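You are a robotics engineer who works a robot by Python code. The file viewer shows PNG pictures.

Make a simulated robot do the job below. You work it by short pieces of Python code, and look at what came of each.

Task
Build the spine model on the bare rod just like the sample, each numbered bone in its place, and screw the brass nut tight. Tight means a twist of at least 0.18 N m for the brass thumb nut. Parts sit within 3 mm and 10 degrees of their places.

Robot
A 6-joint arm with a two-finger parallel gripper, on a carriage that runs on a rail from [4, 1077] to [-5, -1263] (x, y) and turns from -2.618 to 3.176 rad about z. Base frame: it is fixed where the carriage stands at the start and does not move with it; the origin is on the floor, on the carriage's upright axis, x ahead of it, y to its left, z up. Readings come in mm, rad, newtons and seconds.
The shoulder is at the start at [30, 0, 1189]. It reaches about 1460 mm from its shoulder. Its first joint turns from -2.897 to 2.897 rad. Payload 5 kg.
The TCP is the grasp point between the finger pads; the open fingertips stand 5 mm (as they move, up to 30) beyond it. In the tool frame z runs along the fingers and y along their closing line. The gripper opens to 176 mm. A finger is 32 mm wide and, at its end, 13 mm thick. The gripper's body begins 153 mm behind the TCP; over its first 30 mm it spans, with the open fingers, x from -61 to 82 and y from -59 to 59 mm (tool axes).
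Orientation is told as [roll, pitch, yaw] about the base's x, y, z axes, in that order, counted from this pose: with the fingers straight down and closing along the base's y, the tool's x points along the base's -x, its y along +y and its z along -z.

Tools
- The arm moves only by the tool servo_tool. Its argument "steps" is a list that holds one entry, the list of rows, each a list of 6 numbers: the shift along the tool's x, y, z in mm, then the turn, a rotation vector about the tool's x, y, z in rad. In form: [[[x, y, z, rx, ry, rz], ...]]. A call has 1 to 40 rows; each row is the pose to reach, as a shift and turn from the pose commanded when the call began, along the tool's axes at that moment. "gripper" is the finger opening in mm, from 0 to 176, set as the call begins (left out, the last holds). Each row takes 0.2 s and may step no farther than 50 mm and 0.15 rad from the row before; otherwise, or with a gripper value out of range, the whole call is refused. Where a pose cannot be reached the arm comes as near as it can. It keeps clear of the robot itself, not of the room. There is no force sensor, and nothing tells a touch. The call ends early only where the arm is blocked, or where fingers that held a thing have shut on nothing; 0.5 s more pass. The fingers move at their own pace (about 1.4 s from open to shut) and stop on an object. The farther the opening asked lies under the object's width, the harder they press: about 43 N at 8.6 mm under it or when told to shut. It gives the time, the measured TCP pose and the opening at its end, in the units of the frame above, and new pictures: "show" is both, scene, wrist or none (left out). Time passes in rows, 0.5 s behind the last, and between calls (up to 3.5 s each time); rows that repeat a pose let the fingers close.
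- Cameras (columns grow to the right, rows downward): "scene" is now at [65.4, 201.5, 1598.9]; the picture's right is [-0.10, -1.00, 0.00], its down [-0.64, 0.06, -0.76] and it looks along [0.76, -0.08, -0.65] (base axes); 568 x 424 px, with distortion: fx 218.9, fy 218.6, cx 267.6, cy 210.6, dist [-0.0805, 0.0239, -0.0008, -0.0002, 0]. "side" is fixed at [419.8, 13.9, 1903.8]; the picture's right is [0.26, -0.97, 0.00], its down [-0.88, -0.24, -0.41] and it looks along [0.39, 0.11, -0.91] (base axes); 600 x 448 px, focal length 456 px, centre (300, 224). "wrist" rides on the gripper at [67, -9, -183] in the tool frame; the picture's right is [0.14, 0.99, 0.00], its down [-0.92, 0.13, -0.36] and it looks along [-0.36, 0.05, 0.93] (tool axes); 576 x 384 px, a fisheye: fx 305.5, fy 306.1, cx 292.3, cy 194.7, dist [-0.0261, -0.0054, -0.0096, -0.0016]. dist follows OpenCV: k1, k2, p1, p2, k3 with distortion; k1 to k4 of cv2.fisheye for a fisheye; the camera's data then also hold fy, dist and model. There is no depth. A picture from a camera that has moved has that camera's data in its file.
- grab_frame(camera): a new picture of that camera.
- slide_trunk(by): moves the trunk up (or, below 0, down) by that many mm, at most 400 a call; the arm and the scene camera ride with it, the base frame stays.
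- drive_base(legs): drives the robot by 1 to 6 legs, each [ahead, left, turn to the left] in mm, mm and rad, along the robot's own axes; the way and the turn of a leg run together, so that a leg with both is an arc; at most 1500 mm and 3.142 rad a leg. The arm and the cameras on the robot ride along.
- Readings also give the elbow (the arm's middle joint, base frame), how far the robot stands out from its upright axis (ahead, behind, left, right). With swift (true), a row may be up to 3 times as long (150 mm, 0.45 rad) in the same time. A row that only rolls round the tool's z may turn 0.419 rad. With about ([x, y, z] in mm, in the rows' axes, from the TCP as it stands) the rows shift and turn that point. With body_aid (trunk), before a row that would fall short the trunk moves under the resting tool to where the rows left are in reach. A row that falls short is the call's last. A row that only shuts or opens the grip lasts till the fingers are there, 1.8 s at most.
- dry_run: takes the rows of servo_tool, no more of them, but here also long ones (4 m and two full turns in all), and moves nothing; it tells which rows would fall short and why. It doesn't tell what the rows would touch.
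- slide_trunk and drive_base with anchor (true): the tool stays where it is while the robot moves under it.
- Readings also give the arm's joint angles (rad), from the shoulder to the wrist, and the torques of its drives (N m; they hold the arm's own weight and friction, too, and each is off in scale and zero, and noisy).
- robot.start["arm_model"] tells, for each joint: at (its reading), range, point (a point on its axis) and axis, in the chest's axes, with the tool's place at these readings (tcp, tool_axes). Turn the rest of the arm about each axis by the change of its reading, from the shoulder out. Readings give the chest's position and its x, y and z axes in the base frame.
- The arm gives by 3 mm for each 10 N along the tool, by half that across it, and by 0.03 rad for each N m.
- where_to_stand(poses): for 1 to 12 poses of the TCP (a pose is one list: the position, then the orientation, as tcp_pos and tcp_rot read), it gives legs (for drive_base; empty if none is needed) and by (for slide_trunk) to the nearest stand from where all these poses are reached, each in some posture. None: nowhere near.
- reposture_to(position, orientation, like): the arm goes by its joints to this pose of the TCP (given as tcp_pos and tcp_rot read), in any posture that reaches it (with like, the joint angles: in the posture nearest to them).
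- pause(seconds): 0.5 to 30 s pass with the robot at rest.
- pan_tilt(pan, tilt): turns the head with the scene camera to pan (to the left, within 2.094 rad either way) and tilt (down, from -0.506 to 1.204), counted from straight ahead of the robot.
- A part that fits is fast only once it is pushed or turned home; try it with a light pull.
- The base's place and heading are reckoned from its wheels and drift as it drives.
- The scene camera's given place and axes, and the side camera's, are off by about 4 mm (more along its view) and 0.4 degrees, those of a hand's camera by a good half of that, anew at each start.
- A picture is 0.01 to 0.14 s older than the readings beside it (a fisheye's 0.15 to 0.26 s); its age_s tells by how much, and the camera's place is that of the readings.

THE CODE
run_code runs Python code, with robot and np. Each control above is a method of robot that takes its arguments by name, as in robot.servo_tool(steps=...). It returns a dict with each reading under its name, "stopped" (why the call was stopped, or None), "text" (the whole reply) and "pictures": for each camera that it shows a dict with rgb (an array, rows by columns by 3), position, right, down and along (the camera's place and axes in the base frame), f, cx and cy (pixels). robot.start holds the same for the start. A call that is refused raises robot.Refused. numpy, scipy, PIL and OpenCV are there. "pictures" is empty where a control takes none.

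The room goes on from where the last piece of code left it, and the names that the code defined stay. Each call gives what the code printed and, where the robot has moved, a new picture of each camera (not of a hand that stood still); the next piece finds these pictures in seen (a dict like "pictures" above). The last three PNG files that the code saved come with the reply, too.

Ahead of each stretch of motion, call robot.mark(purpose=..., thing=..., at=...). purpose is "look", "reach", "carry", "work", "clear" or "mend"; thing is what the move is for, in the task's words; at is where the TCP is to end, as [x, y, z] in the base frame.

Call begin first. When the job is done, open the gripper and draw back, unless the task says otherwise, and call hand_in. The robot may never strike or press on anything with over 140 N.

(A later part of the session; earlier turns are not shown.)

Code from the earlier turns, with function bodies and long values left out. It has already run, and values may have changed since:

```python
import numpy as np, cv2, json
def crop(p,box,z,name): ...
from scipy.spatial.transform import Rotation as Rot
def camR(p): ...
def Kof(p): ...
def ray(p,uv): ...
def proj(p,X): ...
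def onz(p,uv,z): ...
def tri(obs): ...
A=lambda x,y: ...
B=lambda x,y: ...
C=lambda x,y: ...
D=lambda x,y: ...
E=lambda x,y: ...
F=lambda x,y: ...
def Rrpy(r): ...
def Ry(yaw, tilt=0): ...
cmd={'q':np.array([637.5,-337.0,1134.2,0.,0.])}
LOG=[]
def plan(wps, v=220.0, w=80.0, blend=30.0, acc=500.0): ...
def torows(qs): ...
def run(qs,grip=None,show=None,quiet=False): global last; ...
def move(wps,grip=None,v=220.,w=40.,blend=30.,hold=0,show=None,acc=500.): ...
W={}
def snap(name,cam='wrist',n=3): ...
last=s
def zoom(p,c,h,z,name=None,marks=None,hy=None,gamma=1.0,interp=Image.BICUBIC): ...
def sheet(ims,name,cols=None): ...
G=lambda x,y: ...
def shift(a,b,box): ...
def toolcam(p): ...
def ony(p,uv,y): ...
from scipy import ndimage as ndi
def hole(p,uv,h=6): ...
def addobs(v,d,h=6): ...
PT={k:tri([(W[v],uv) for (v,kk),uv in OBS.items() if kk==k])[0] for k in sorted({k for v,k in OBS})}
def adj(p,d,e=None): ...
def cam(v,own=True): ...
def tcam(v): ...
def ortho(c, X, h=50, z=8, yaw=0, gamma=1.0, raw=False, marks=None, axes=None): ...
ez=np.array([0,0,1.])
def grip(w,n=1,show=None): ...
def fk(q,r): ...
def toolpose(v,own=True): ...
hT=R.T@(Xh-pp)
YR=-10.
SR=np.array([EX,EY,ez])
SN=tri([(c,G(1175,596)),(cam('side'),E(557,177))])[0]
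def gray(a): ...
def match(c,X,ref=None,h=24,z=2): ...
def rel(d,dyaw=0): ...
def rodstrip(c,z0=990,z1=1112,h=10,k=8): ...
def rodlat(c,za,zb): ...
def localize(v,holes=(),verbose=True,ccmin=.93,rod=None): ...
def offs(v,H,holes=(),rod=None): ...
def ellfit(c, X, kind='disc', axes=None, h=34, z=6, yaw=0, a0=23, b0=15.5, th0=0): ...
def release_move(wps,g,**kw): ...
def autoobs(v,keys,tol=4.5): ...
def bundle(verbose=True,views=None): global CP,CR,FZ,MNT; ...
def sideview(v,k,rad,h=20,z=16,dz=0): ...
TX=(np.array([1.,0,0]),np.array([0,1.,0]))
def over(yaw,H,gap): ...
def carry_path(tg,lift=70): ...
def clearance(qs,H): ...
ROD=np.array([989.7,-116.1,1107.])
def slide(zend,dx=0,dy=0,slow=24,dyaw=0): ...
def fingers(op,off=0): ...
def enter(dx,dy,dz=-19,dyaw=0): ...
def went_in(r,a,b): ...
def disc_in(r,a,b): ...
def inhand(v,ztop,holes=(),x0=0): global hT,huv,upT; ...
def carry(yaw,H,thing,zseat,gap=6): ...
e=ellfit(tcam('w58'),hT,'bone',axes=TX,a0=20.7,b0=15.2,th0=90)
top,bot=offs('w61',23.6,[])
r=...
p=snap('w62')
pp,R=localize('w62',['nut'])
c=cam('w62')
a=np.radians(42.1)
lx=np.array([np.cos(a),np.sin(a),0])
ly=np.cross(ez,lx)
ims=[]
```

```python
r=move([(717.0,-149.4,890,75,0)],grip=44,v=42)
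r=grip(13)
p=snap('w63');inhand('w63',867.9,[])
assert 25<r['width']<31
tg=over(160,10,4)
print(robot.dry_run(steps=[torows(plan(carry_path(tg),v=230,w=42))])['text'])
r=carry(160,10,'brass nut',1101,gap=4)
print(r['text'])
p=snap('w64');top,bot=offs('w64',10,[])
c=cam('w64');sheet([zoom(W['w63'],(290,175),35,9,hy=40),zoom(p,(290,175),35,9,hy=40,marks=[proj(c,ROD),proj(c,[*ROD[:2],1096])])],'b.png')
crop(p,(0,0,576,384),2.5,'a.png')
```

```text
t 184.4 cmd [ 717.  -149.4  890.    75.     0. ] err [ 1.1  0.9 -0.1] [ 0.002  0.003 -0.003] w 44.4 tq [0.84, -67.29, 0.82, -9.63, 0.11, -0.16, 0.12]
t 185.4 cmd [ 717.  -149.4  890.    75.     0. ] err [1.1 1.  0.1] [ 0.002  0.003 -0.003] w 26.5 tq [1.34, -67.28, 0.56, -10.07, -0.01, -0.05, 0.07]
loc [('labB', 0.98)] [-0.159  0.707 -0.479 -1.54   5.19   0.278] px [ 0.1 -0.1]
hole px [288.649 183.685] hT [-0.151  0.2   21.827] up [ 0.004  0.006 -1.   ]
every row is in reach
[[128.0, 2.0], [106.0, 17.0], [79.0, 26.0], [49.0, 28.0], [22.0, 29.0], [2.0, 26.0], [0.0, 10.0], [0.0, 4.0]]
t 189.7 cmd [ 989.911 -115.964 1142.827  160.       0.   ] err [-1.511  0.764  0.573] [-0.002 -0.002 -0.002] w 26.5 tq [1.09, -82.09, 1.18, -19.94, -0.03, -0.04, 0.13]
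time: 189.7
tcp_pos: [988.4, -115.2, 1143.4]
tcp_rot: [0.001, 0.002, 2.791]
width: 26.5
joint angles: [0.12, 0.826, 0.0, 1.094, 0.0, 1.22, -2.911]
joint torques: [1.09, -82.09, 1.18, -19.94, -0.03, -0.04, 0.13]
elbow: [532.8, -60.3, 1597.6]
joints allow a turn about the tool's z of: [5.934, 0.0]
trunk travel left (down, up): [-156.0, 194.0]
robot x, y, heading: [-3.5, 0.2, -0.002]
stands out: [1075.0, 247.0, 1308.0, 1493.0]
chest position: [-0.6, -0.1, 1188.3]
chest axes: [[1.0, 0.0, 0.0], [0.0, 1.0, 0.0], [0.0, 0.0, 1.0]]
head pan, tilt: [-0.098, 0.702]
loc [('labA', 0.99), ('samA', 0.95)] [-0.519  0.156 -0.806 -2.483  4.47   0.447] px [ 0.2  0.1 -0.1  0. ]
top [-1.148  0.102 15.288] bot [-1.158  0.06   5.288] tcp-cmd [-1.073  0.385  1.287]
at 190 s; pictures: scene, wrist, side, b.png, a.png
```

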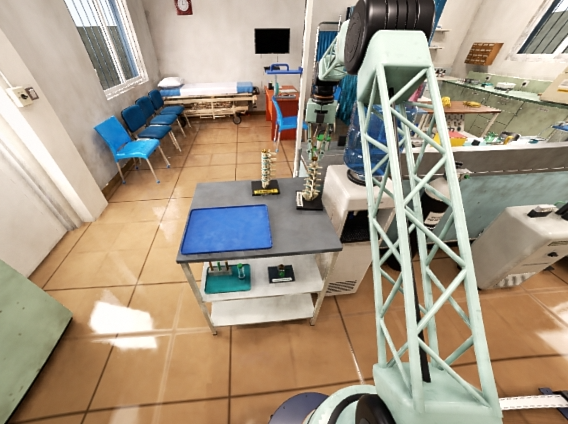

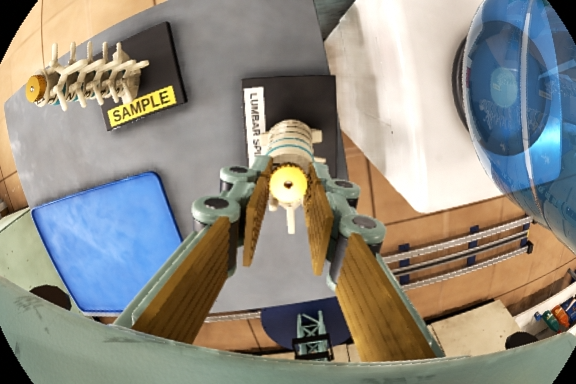

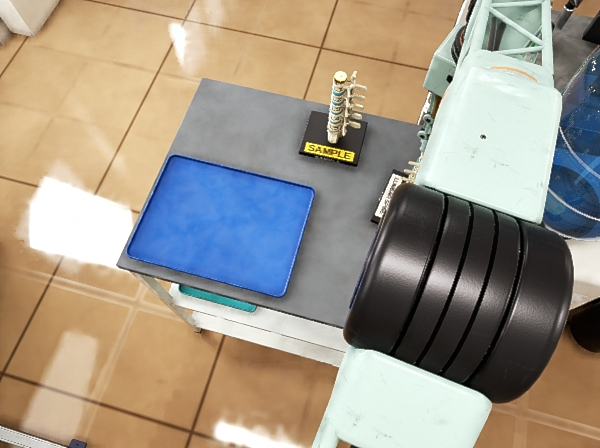

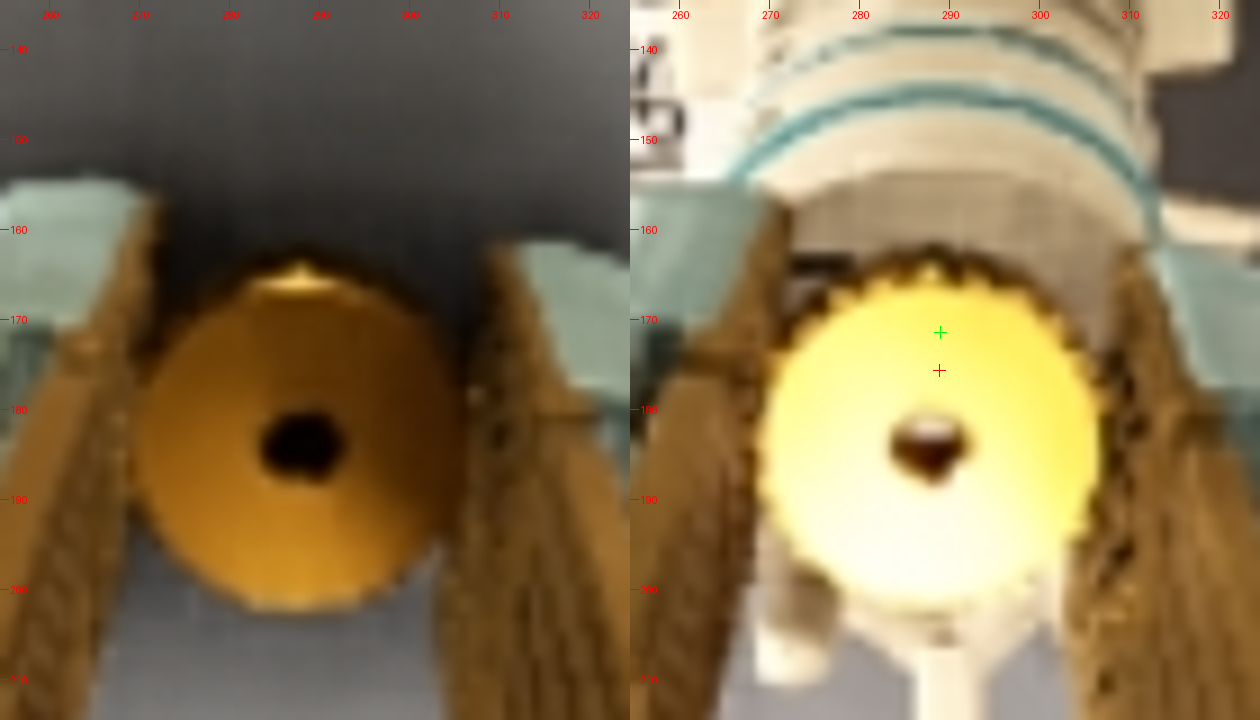

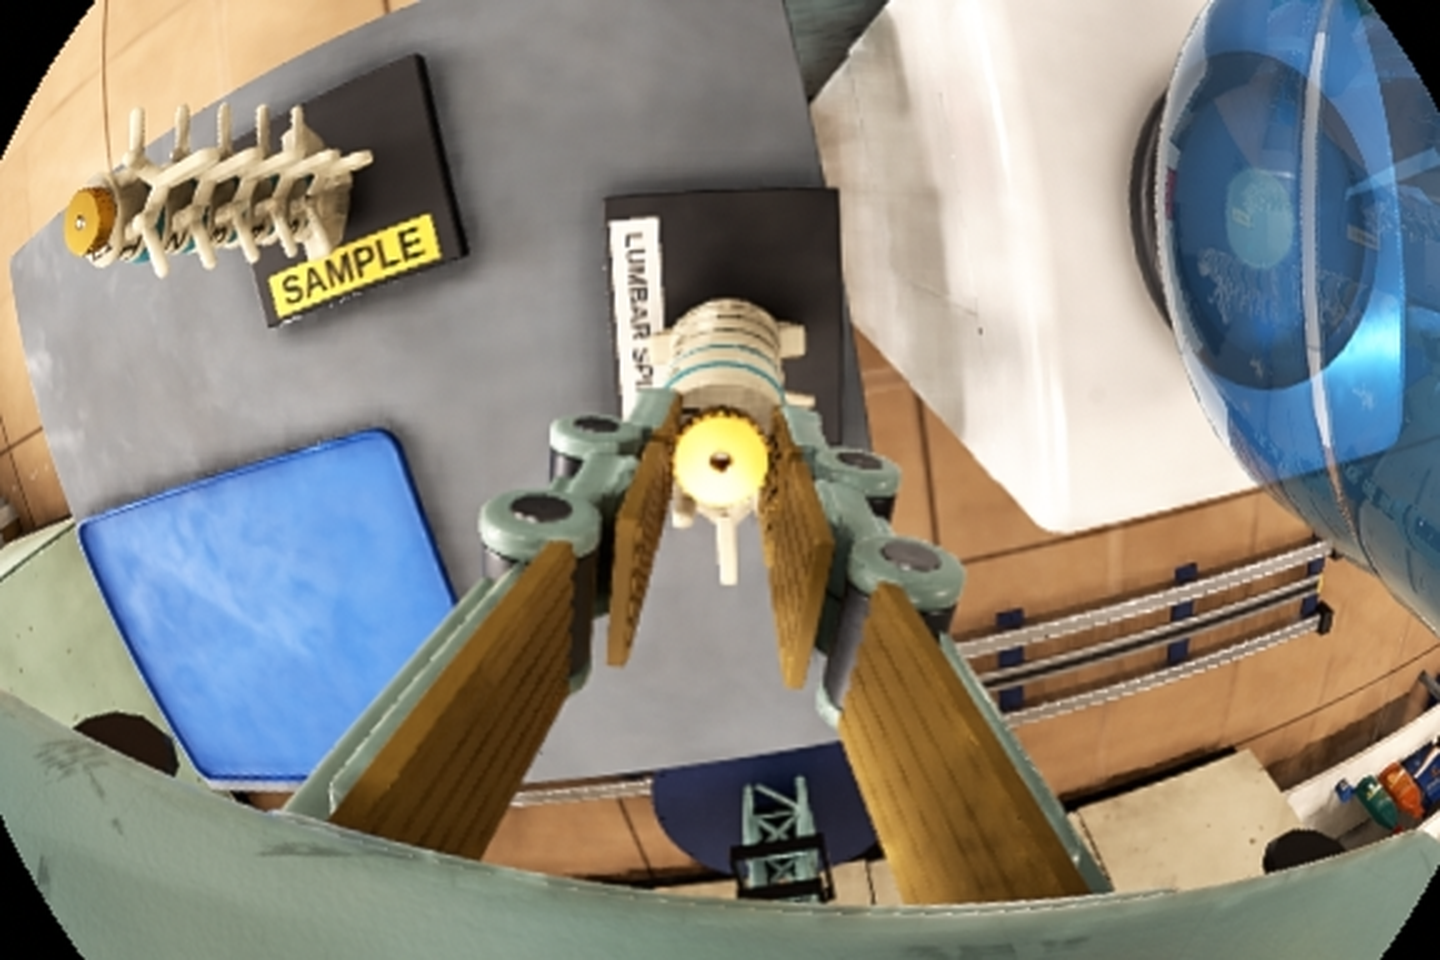

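```python
def ring(z,a,b,c0=None,yaw=YR):
    t=np.linspace(0,2*np.pi,60);an=np.radians(yaw);ex=np.array([np.cos(an),np.sin(an),0]);ey=np.cross(ez,ex)
    return np.r_[ROD[:2] if c0 is None else c0[:2],z]+np.outer(a*np.cos(t),ex)+np.outer(b*np.sin(t),ey)
c=cam('w64');t=tcam('w64')
d=ray(t,(288.0,184.0))[0];hT=t['position']+d*(21.8-t['position'][2])/d[2];print(hT)
print(ellfit(tcam('w64'),hT,'bone',axes=TX,a0=13.3,b0=13.4,th0=0))
top,bot=offs('w64',10,[])
tt=np.linspace(0,6.3,60)
sheet([ortho(c,[*ROD[:2],1096],30,11,yaw=YR,marks=[np.c_[15.2*np.cos(tt),20.8*np.sin(tt)]]),ortho(cam('w61'),[*ROD[:2],1096],30,11,yaw=YR,marks=[np.c_[15.2*np.cos(tt),20.8*np.sin(tt)]])],'a.png')
sheet([zoom(W[v],proj(cam(v),SN)[0],22,10,marks=[proj(cam(v),SN)]) for v in ['w64','w61','w56','w8','w59','w54']],'b.png',3)
```

```text
[-0.44  -0.225 21.8  ]
[ -0.406  -0.111  13.421  13.655 -70.084   0.183]
loc [('labA', 0.99), ('samA', 0.95)] [-0.519  0.156 -0.806 -2.483  4.47   0.447] px [ 0.2  0.1 -0.1  0. ]
top [-1.357  0.571 15.313] bot [-1.368  0.529  5.313] tcp-cmd [-1.073  0.385  1.287]
at 190 s; pictures: a.png, b.png
```

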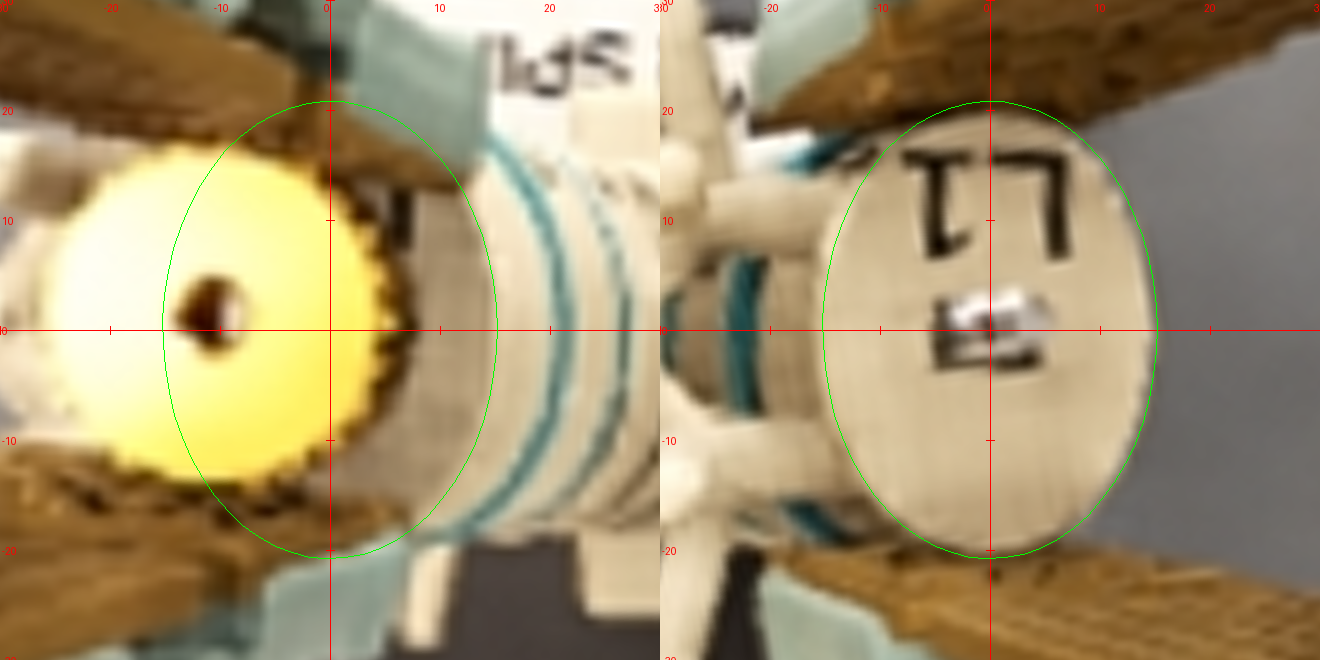

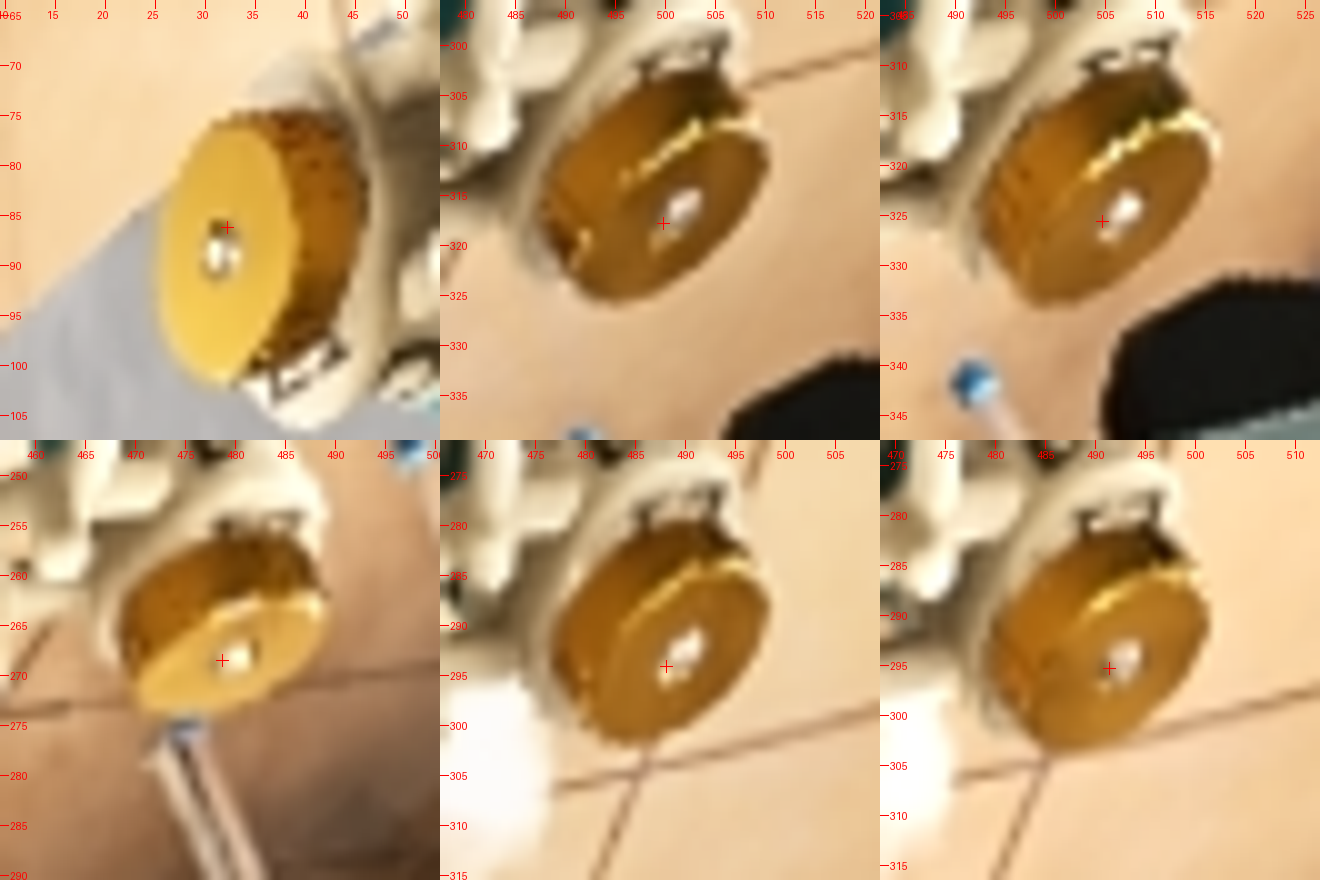

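```python
SN,e=tri([(cam(v),uv) for v,uv in [('w64',(31.8,88.3)),('w61',(501,317.2)),('w8',(479.7,268.3)),('w59',(489.3,293.3)),('w56',(506.3,324.8))]]);print('sample nut top',SN,e)
r=move([rel([1.0,-.4,-2]),rel([1.0,-.4,-7.5])],v=10,blend=1)
p=snap('w65');top,bot=offs('w65',10,[])
c=cam('w65');sheet([zoom(W['w64'],(290,175),35,9,hy=40),zoom(p,(290,175),35,9,hy=40,marks=[proj(c,ROD),proj(c,ring(1096,15.2,20.8))])],'b.png')
```

```text
sample nut top [1136.908  111.11  1106.827] [array([-0.1,  0.1]), array([ 0.1, -0.1]), array([0.1, 0.1]), array([-0.1, -0. ]), array([-0.2,  0.1])]
t 190.7 cmd [ 990.826 -116.532 1135.327  160.       0.   ] err [-0.426  1.132  2.773] [-0.002 -0.002 -0.002] w 26.5 tq [1.12, -77.21, 0.65, -17.99, 0.05, -0.26, 0.1]
loc [('labA', 0.99), ('samA', 0.94)] [-0.471 -0.197 -0.747 -4.156  1.439 -0.473] px [ 0.2  0.  -0.1  0. ]
top [ 0.544  0.961 10.154] bot [0.549 0.911 0.154] tcp-cmd [-0.079  1.03   3.628]
at 191 s; pictures: scene, wrist, side, b.png
```

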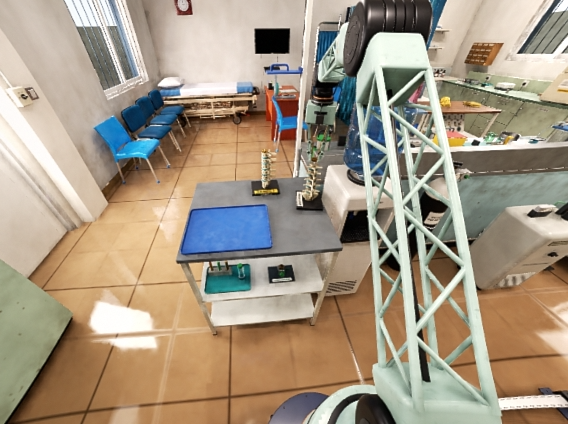

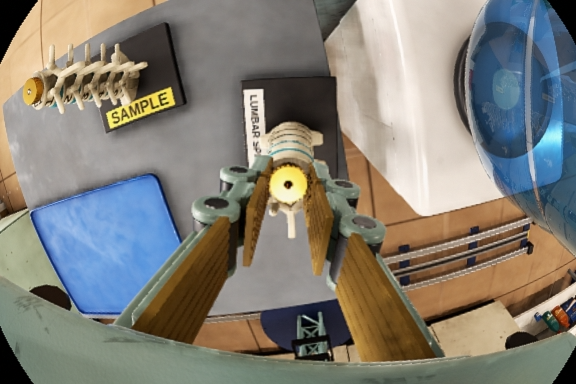

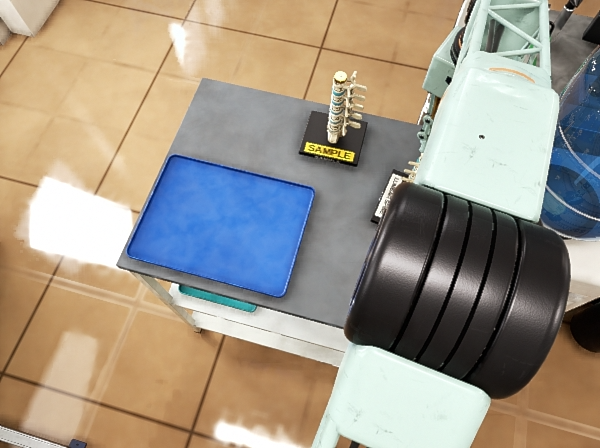

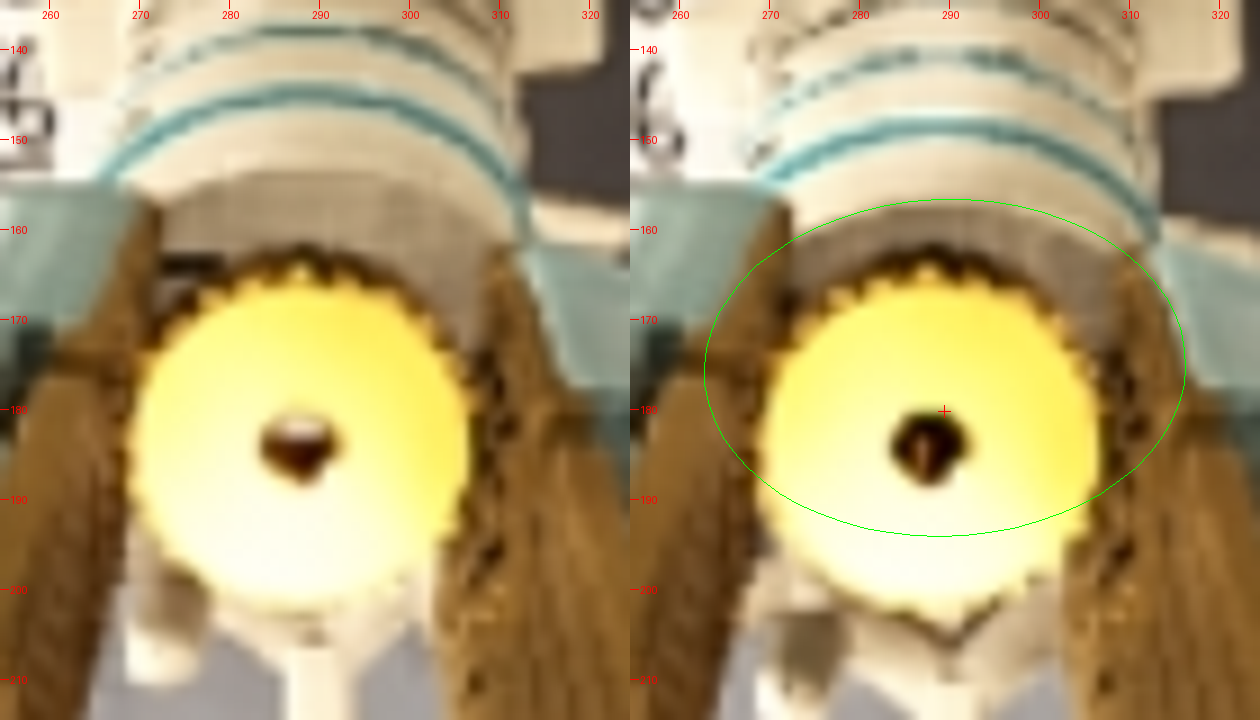

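```python
hT=np.array([-.6,-.27,21.8])
AX=cmd['q'][:3]+Ry(160)@hT+SR.T@np.array([-.3,-.5,0]);print(AX)
def turn(y1,dz=0,step=22.,ax=None):
    q0=cmd['q'].copy();n=int(np.ceil(abs(y1-q0[3])/step));ax=AX if ax is None else ax
    qs=[]
    for f in np.arange(1,n+1)/n:
        y=q0[3]+(y1-q0[3])*f;qs.append(np.r_[(ax-Ry(y)@hT)[:2],q0[2]+dz*f,y,0])
    return np.array(qs)
def torows(qs):
    p0=cmd['q'][:3];Rc=Ry(*cmd['q'][3:]);out=[]
    for q in qs:
        rv=np.array([0,0,-np.radians(q[3]-cmd['q'][3])]) if abs(q[4])<1e-9 and abs(cmd['q'][4])<1e-9 else Rot.from_matrix(Rc.T@Ry(*q[3:])).as_rotvec()
        out.append([float(x) for x in np.r_[Rc.T@(q[:3]-p0),rv]])
    return out
qs=turn(-10,-.5);print(robot.dry_run(steps=[torows(turn(-175,-1))])['text'])
robot.mark(purpose='work',thing='brass nut',at=[989.7,-116.1,1134.])
r=run(qs)
p=snap('w66');top,bot=offs('w66',10,[])
c=cam('w66');sheet([zoom(W['w65'],(290,175),35,9,hy=40),zoom(p,(290,175),35,9,hy=40,marks=[proj(c,ROD),proj(c,ring(1096,15.2,20.8))])],'b.png')
```

```text
[ 989.972 -116.513 1113.527]
every row is in reach
t 193.2 cmd [ 989.428 -116.143 1134.827  -10.       0.   ] err [ 0.472  0.443 -0.027] [-0.001  0.001 -0.001] w 26.5 tq [2.23, -82.88, 0.38, -19.96, 0.11, -0.06, 0.11]
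loc [('labB', 0.99), ('samA', 0.97), ('samB', 0.98)] [ 0.114 -0.047  0.002 -0.379 -2.678  2.724] px [-0.1  0.2  0.  -0.1  0.1  0. ]
top [ 0.742 -0.116  5.842] bot [ 0.768 -0.112 -4.158] tcp-cmd [ 0.382  0.172 -0.187]
at 193 s; pictures: scene, wrist, side, b.png
```

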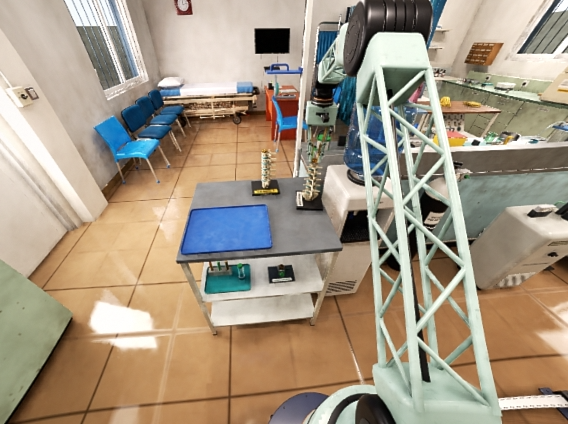

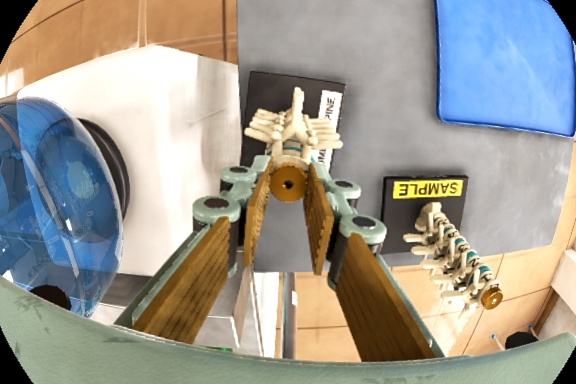

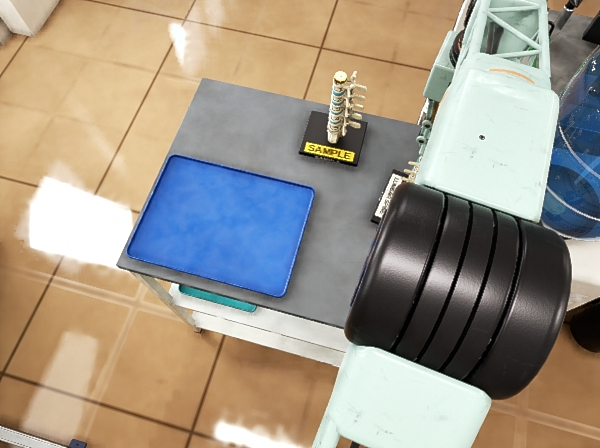

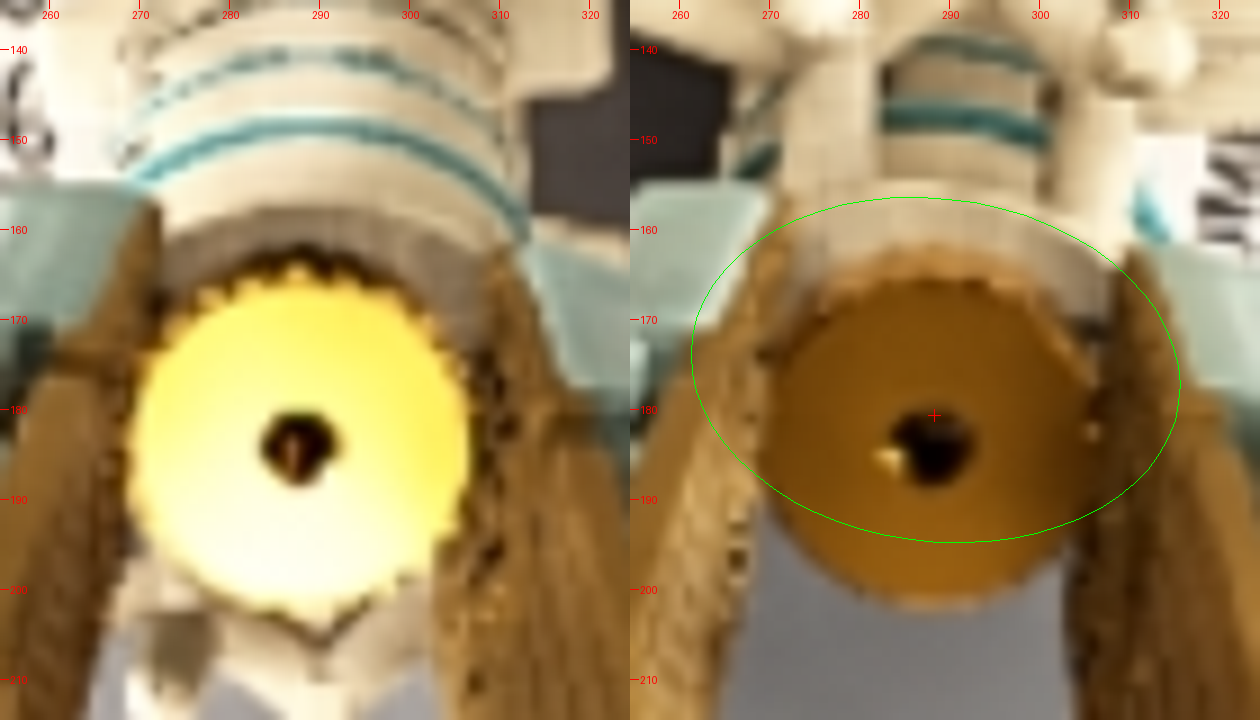

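```python
AX=AX+SR.T@np.array([-.3,0,0])
qs=turn(-175,-3.);qs[:,2]=cmd['q'][2]-np.array([1.2,2.2,2.4,2.6,2.7,2.8,2.9,3.0])
r=run(qs)
p=snap('w67');top,bot=offs('w67',10,[])
print(r['joint angles'])
c=cam('w67');sheet([zoom(W['w65'],(290,175),35,9,hy=40),zoom(p,(290,175),35,9,hy=40,marks=[proj(c,ROD),proj(c,ring(1096,15.2,20.8))])],'b.png')
snap('c67','scene');zoom(W['c67'],(314,165),20,16,'a.png')
```

```text
t 195.5 cmd [ 990.298 -116.678 1131.827 -175.       0.   ] err [-1.098  0.778 -0.427] [ 0.004  0.002 -0.002] w 26.5 tq [2.15, -82.33, 0.17, -20.23, -0.33, -1.21, 0.16]
loc [('labA', 0.98)] [ 0.422 -0.591 -0.195  7.999  5.697  1.738] px [-0.1  0.1]
top [-1.87   0.802  2.595] bot [-1.956  0.902 -7.404] tcp-cmd [-1.532  1.228 -0.44 ]
[0.122, 0.836, 0.0, 1.1, 0.005, 1.208, 2.932]
a.png origin 294 145 z 16
at 195 s; pictures: scene, wrist, side, b.png, a.png
```

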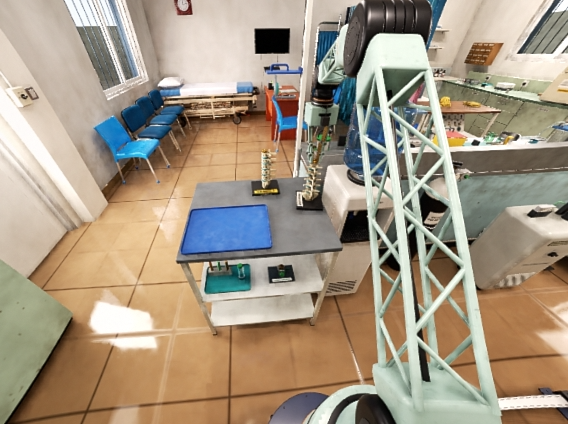

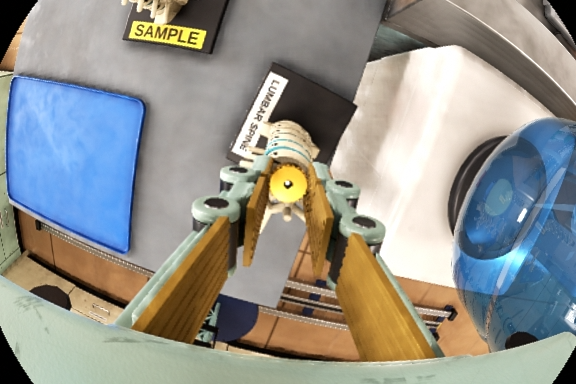

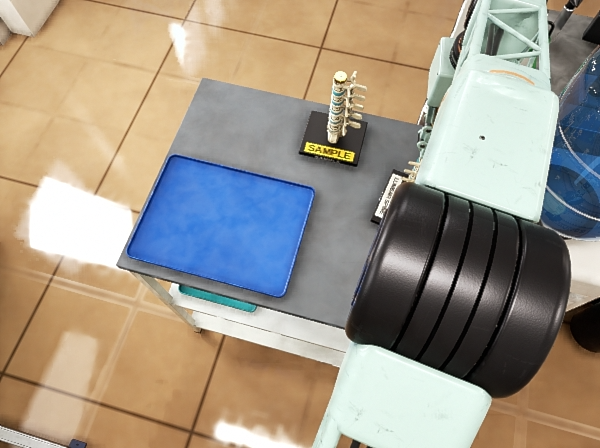

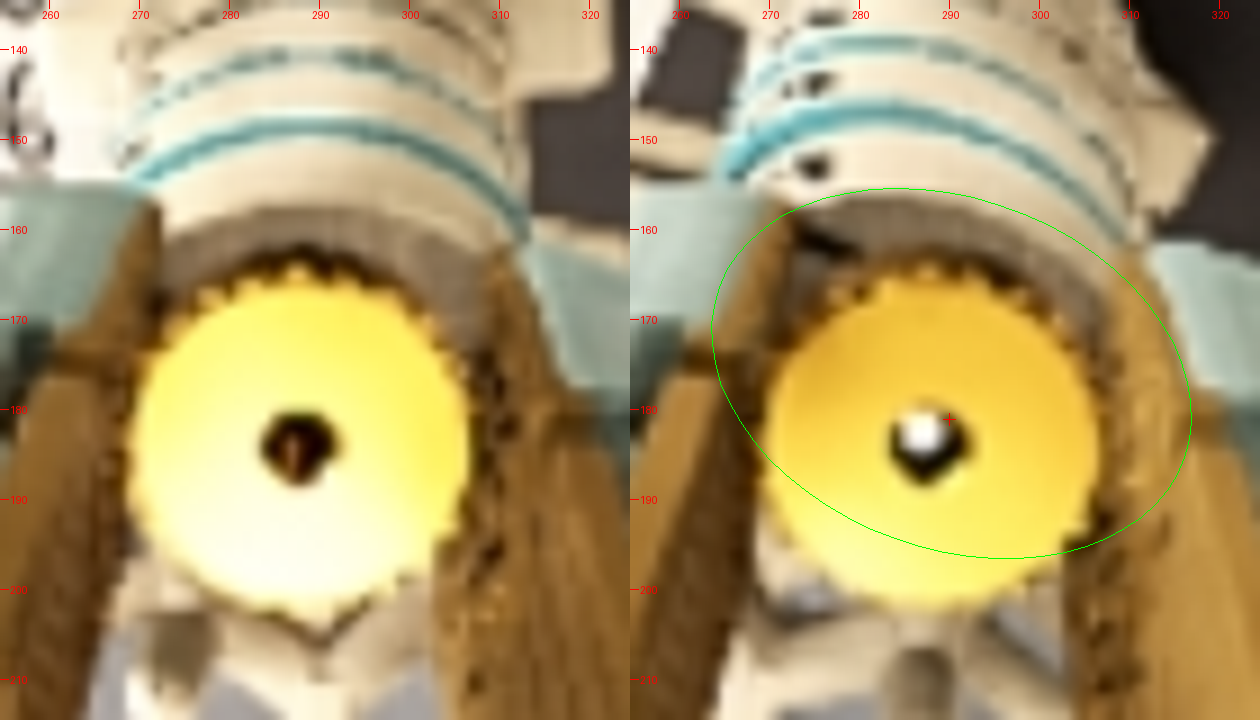

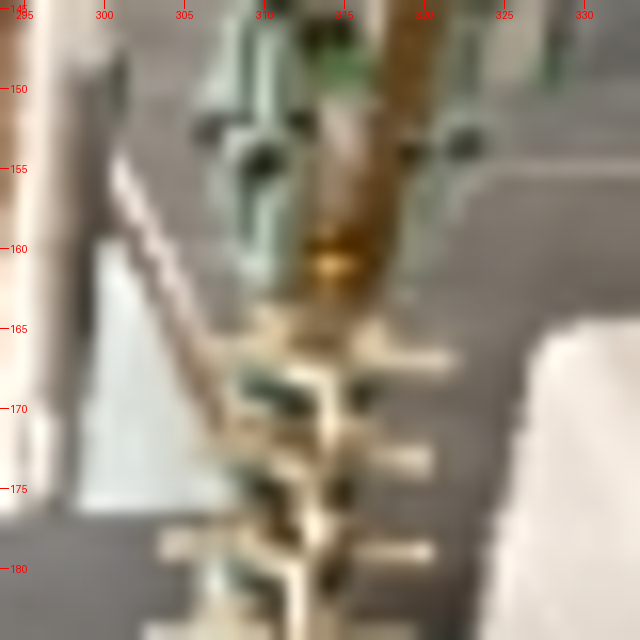

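```python
r=grip(38)
p=snap('w68')
AX=np.array([989.9,-116.4,0]);hT=np.array([0,-.3,21.8])
qs=turn(160,0,step=23);n=len(qs);qs[:,2]=1131.8+np.r_[3,[4]*(n-3),2,-1]
r=run(np.vstack([qs,qs[-1:]]))
p=snap('w69');top,bot=offs('w69',10,[])
def nutview(v): 
    c=cam(v);return zoom(W[v],(290,178),30,8,hy=35)
sheet([nutview(v) for v in ['w67','w68','w69']],'b.png')
for v in ['w64','w65','w67','w68','w69']: print(v,ellfit(tcam(v),[0,0,21.8],'bone',axes=TX,a0=13.3,b0=13.4,th0=0))
snap('c69','scene');zoom(W['c69'],(314,165),20,16,'a.png')
```

```text
t 196.0 cmd [ 990.298 -116.678 1131.827 -175.       0.   ] err [-0.498  0.678  0.373] [-0.004  0.004 -0.005] w 37.4 tq [0.99, -82.05, 0.33, -19.48, 0.11, -0.07, 0.05]
Traceback (most recent call last):
  File "code67", line 6, in <module>
    r=run(np.vstack([qs,qs[-1:]]))
  File "code4", line 36, in run
    r=robot.servo_tool(steps=[torows(ch)],**kw)
Refused: row 1 steps farther than a row can; nothing moved
at 196 s; pictures: scene, wrist, side
```

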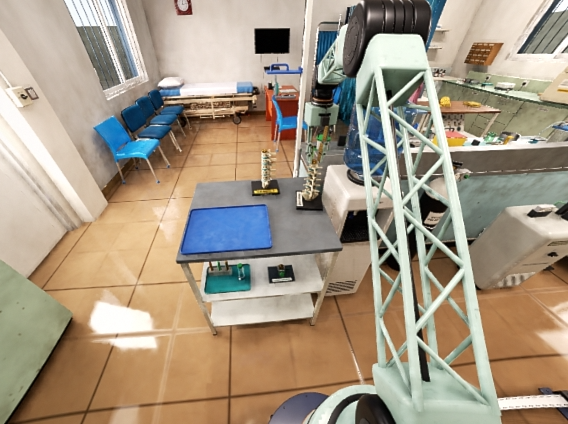

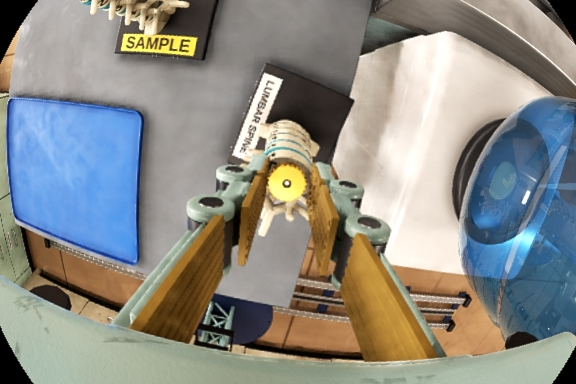

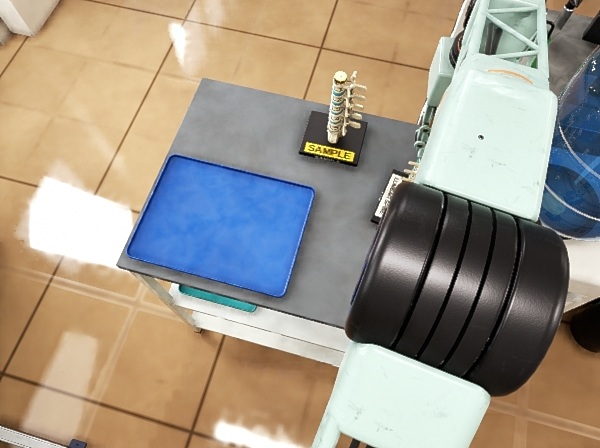

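```python
ys=np.r_[-167,np.linspace(-167,152,15)[1:],160];zs=1131.8+np.r_[3,[4]*11,3,2,1,-1]
qs=np.array([np.r_[(AX-Ry(y)@hT)[:2],z,y,0] for y,z in zip(ys,zs)])
r=run(qs)
p=snap('w69');top,bot=offs('w69',10,[])
def nutview(v): return zoom(W[v],(290,178),30,8,hy=35)
sheet([nutview(v) for v in ['w67','w68','w69']],'b.png')
for v in ['w64','w65','w67','w68','w69']: print(v,ellfit(tcam(v),[0,0,21.8],'bone',axes=TX,a0=13.3,b0=13.4,th0=0))
snap('c69','scene');zoom(W['c69'],(314,165),20,16,'a.png')
```

```text
t 200.4 cmd [ 989.797 -116.682 1130.8    160.       0.   ] err [ 0.903 -0.118  0.5  ] [0.    0.003 0.   ] w 37.4 tq [1.87, -81.69, 1.04, -19.5, 0.14, 0.07, 0.1]
loc [('labA', 0.99), ('samA', 0.94)] [  0.235  -1.181   0.599  -7.096   1.896 -18.217] px [ 0.2  0.3 -0.1 -0.3]
top [ 0.442 -0.553  1.981] bot [ 0.404 -0.609 -8.019] tcp-cmd [ 0.238 -0.215 -0.018]
w64 [-0.849 -0.336 13.64  13.42  21.117  0.167]
w65 [-0.904 -0.291 13.758 13.389 15.394  0.26 ]
w67 [ -0.762  -0.244  13.301  13.179 -16.95    0.194]
w68 [ -0.122  -1.381  13.05   13.227 -48.436   0.205]
w69 [ -0.111  -2.214  13.392  13.92  128.546   0.334]
a.png origin 294 145 z 16
at 200 s; pictures: scene, wrist, side, b.png, a.png
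```

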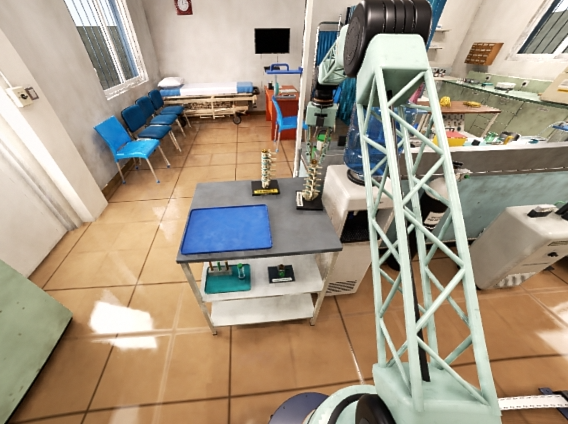

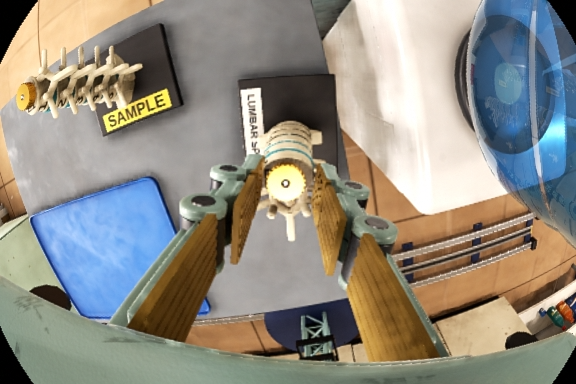

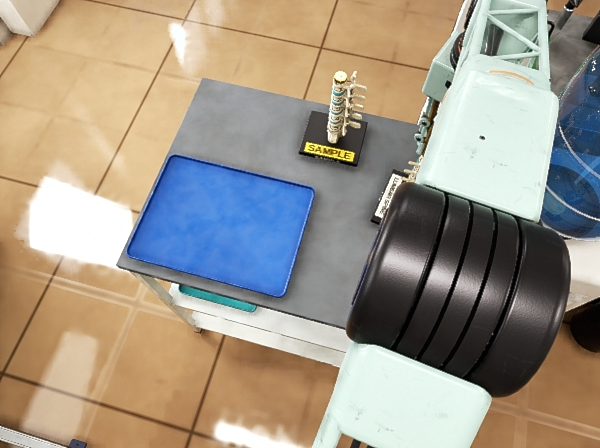

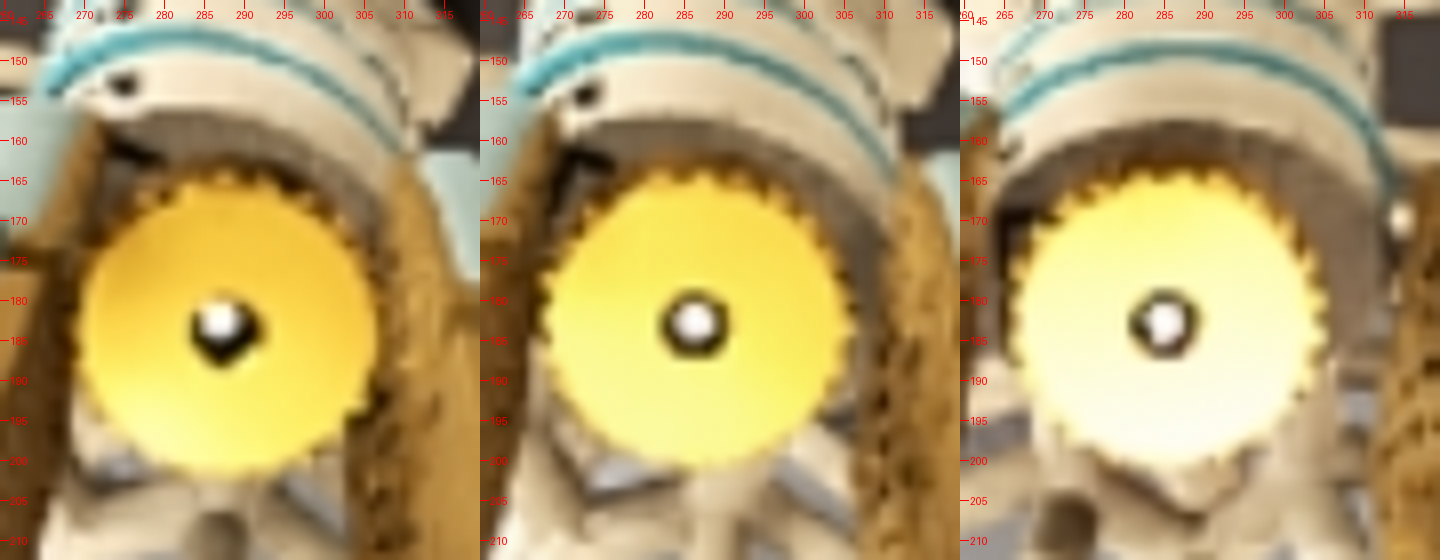

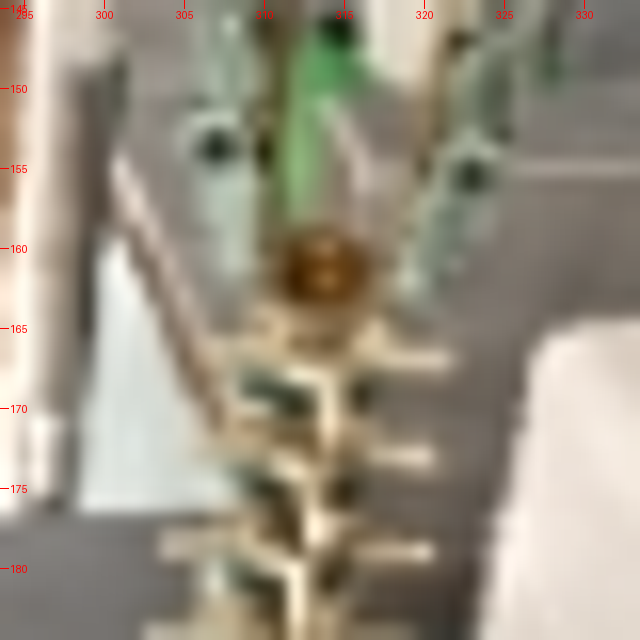

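```python
T6=np.array([r_['joint torques'][6] for c_,r_ in LOG]);print('free torque',T6.mean(),T6.std())
AX=np.array([989.7,-115.9,0])
r=run(np.array([np.r_[(AX-Ry(160)@hT)[:2],1130.8,160,0]]*2),grip=23)
p=snap('w70')
r=run(turn(70,-1.5,step=18))
p=snap('w71');top,bot=offs('w71',10,[])
sheet([nutview(v) for v in ['w69','w70','w71']],'b.png')
snap('s71','side');print(shift(W['s62'],W['s71'],(366,195,384,226)))
```

```text
free torque 0.1323913043478261 0.05918595539222106
t 201.4 cmd [ 989.597 -116.182 1130.8    160.       0.   ] err [ 0.303  0.482 -0.3  ] [0.002 0.002 0.   ] w 25.7 tq [3.39, -82.22, 0.47, -19.61, -0.74, 0.58, 0.09]
t 203.0 cmd [ 989.418 -115.797 1129.3     70.       0.   ] err [-0.018 -0.703  0.7  ] [ 0.002  0.    -0.006] w 25.4 tq [1.56, -79.68, 0.93, -20.11, -0.45, -1.07, 0.16]
loc [('samB', 0.97)] [ 0.64   0.885  0.834 -3.017  1.927  0.936] px [ 0.  -0.1]
top [-0.375 -1.265  0.309] bot [-0.395 -1.289 -9.691] tcp-cmd [-0.537 -1.335 -0.19 ]
(array([-0.252, -0.205], dtype=float32), 0.9326451477633443)
at 203 s; pictures: scene, wrist, side, b.png
```

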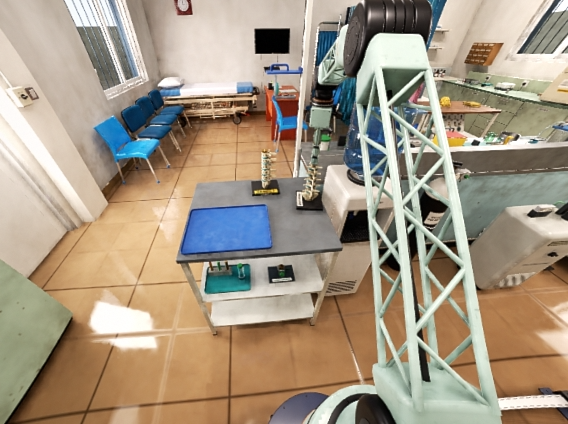

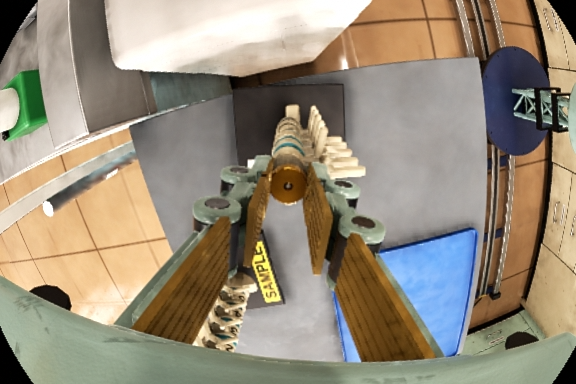

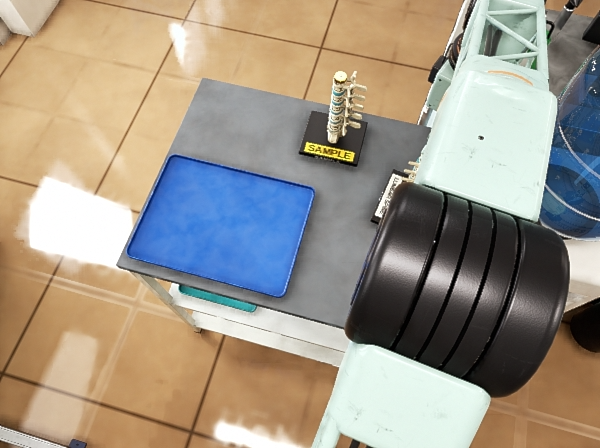

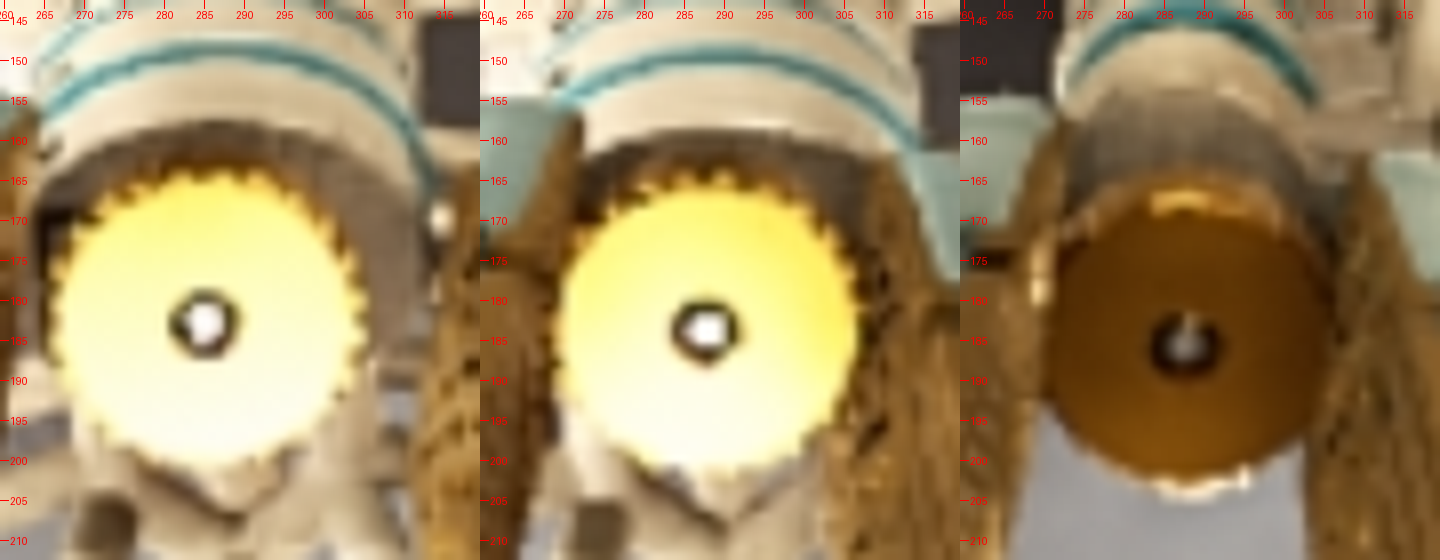

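```python
def nutT(v,z=22.5):
    t=tcam(v);g=W[v]['rgb'].astype(float).max(2)
    # centre of the dark ring around the rod end
    best=None;th=np.linspace(0,2*np.pi,24,endpoint=False)
    for u in np.arange(281,295,.2):
        for w_ in np.arange(177,192,.2):
            f=lambda rr:ndi.map_coordinates(g,[w_+rr*np.sin(th),u+rr*np.sin(th)],order=1).mean()
            sc_=f(5.6)-f(3.2)
            if best is None or sc_>best[0]: best=(sc_,u,w_)
    d=ray(t,best[1:])[0];return t['position']+d*(z-t['position'][2])/d[2]
def knurl(v):
    X=nutT(v);t=tcam(v);th=np.linspace(0,2*np.pi,720,endpoint=False);g=gray(W[v]['rgb'])
    pr=np.mean([ndi.map_coordinates(g,proj(t,X+rr*np.c_[np.cos(th),np.sin(th),0*th])[:,::-1].T,order=3) for rr in (13.1,13.5,13.9)],0)
    pr=pr-ndi.gaussian_filter1d(pr,12,mode='wrap');F_=np.fft.rfft(pr)/360;k=20+np.abs(F_[20:50]).argmax();return X,k,F_
for v in ['w65','w67','w68','w69','w70','w71']:
    X,k,F_=knurl(v);print(v,X,k,abs(F_[k]).round(1),np.degrees(np.angle(F_[k])).round())
hT=np.array([-1.2,-.3,22.]);names=[]
for i,y in enumerate([-10,-90,-175]):
    r=run(turn(y,-.2,step=17));v='w%d'%(72+i);snap(v);names.append(v);offs(v,10,[])
    X,k,F_=knurl(v);print(v,X,k,abs(F_[k]).round(1),np.degrees(np.angle(F_[k])).round())
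    if r['joint torques'][6]>.27: break
sheet([nutview(v) for v in names],'b.png')
```

```text
w65 [ 0.133 -0.886 22.5  ] 23 10.4 152.0
w67 [-1.294 -2.418 22.5  ] 21 5.3 -105.0
w68 [-0.996 -2.458 22.5  ] 24 6.0 -10.0
w69 [-1.97  -2.905 22.5  ] 26 5.6 -27.0
w70 [-1.733 -1.21  22.5  ] 21 4.6 58.0
w71 [-3.211 -0.868 22.5  ] 20 3.8 -41.0
t 204.3 cmd [ 988.57  -115.396 1129.1    -10.       0.   ] err [-0.87   0.496  0.4  ] [ 0.004  0.007 -0.008] w 25.4 tq [2.66, -79.0, 0.35, -21.62, -0.33, -2.46, 0.12]
loc [('labB', 0.99), ('samA', 0.95)] [ 0.269 -2.021 -0.657 -2.452 -2.448 40.537] px [-0.2  0.4  0.1 -0.3]
top [-1.198  0.012  0.688] bot [-1.264  0.04  -9.312] tcp-cmd [-1.06  -0.103  0.596]
w72 [-3.211 -0.868 22.5  ] 31 2.1 -86.0
t 205.7 cmd [ 990.  -114.7 1128.9  -90.     0. ] err [-0.5  0.7  1.1] [ 0.004  0.004 -0.01 ] w 25.4 tq [4.44, -81.58, 0.29, -19.9, -0.81, -0.7, 0.13]
loc [('labA', 0.99), ('samA', 0.95)] [-1.878 -0.139  0.424 -3.271  0.748 34.301] px [ 0.2  0.2 -0.3 -0.2]
top [-1.228  0.713  0.44 ] bot [-1.283  0.702 -9.559] tcp-cmd [-0.995  0.725  0.538]
w73 [-1.071 -5.176 22.5  ] 23 3.9 -3.0
t 207.2 cmd [ 990.922 -116.094 1128.7   -175.       0.   ] err [-0.422  0.794  0.8  ] [ 0.001  0.005 -0.009] w 25.4 tq [3.57, -81.73, 0.18, -19.21, -0.77, 0.54, 0.06]
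loc [('labA', 0.99), ('samA', 0.95)] [ 0.049  1.054  0.1   -2.133 -2.532 20.071] px [ 0.4 -0.3 -0.2  0.3]
top [-0.933  0.924  0.668] bot [-0.941  0.934 -9.332] tcp-cmd [-0.744  0.862  0.967]
w74 [-1.209  1.451 22.5  ] 22 5.7 -1.0
at 207 s; pictures: scene, wrist, side, b.png
```

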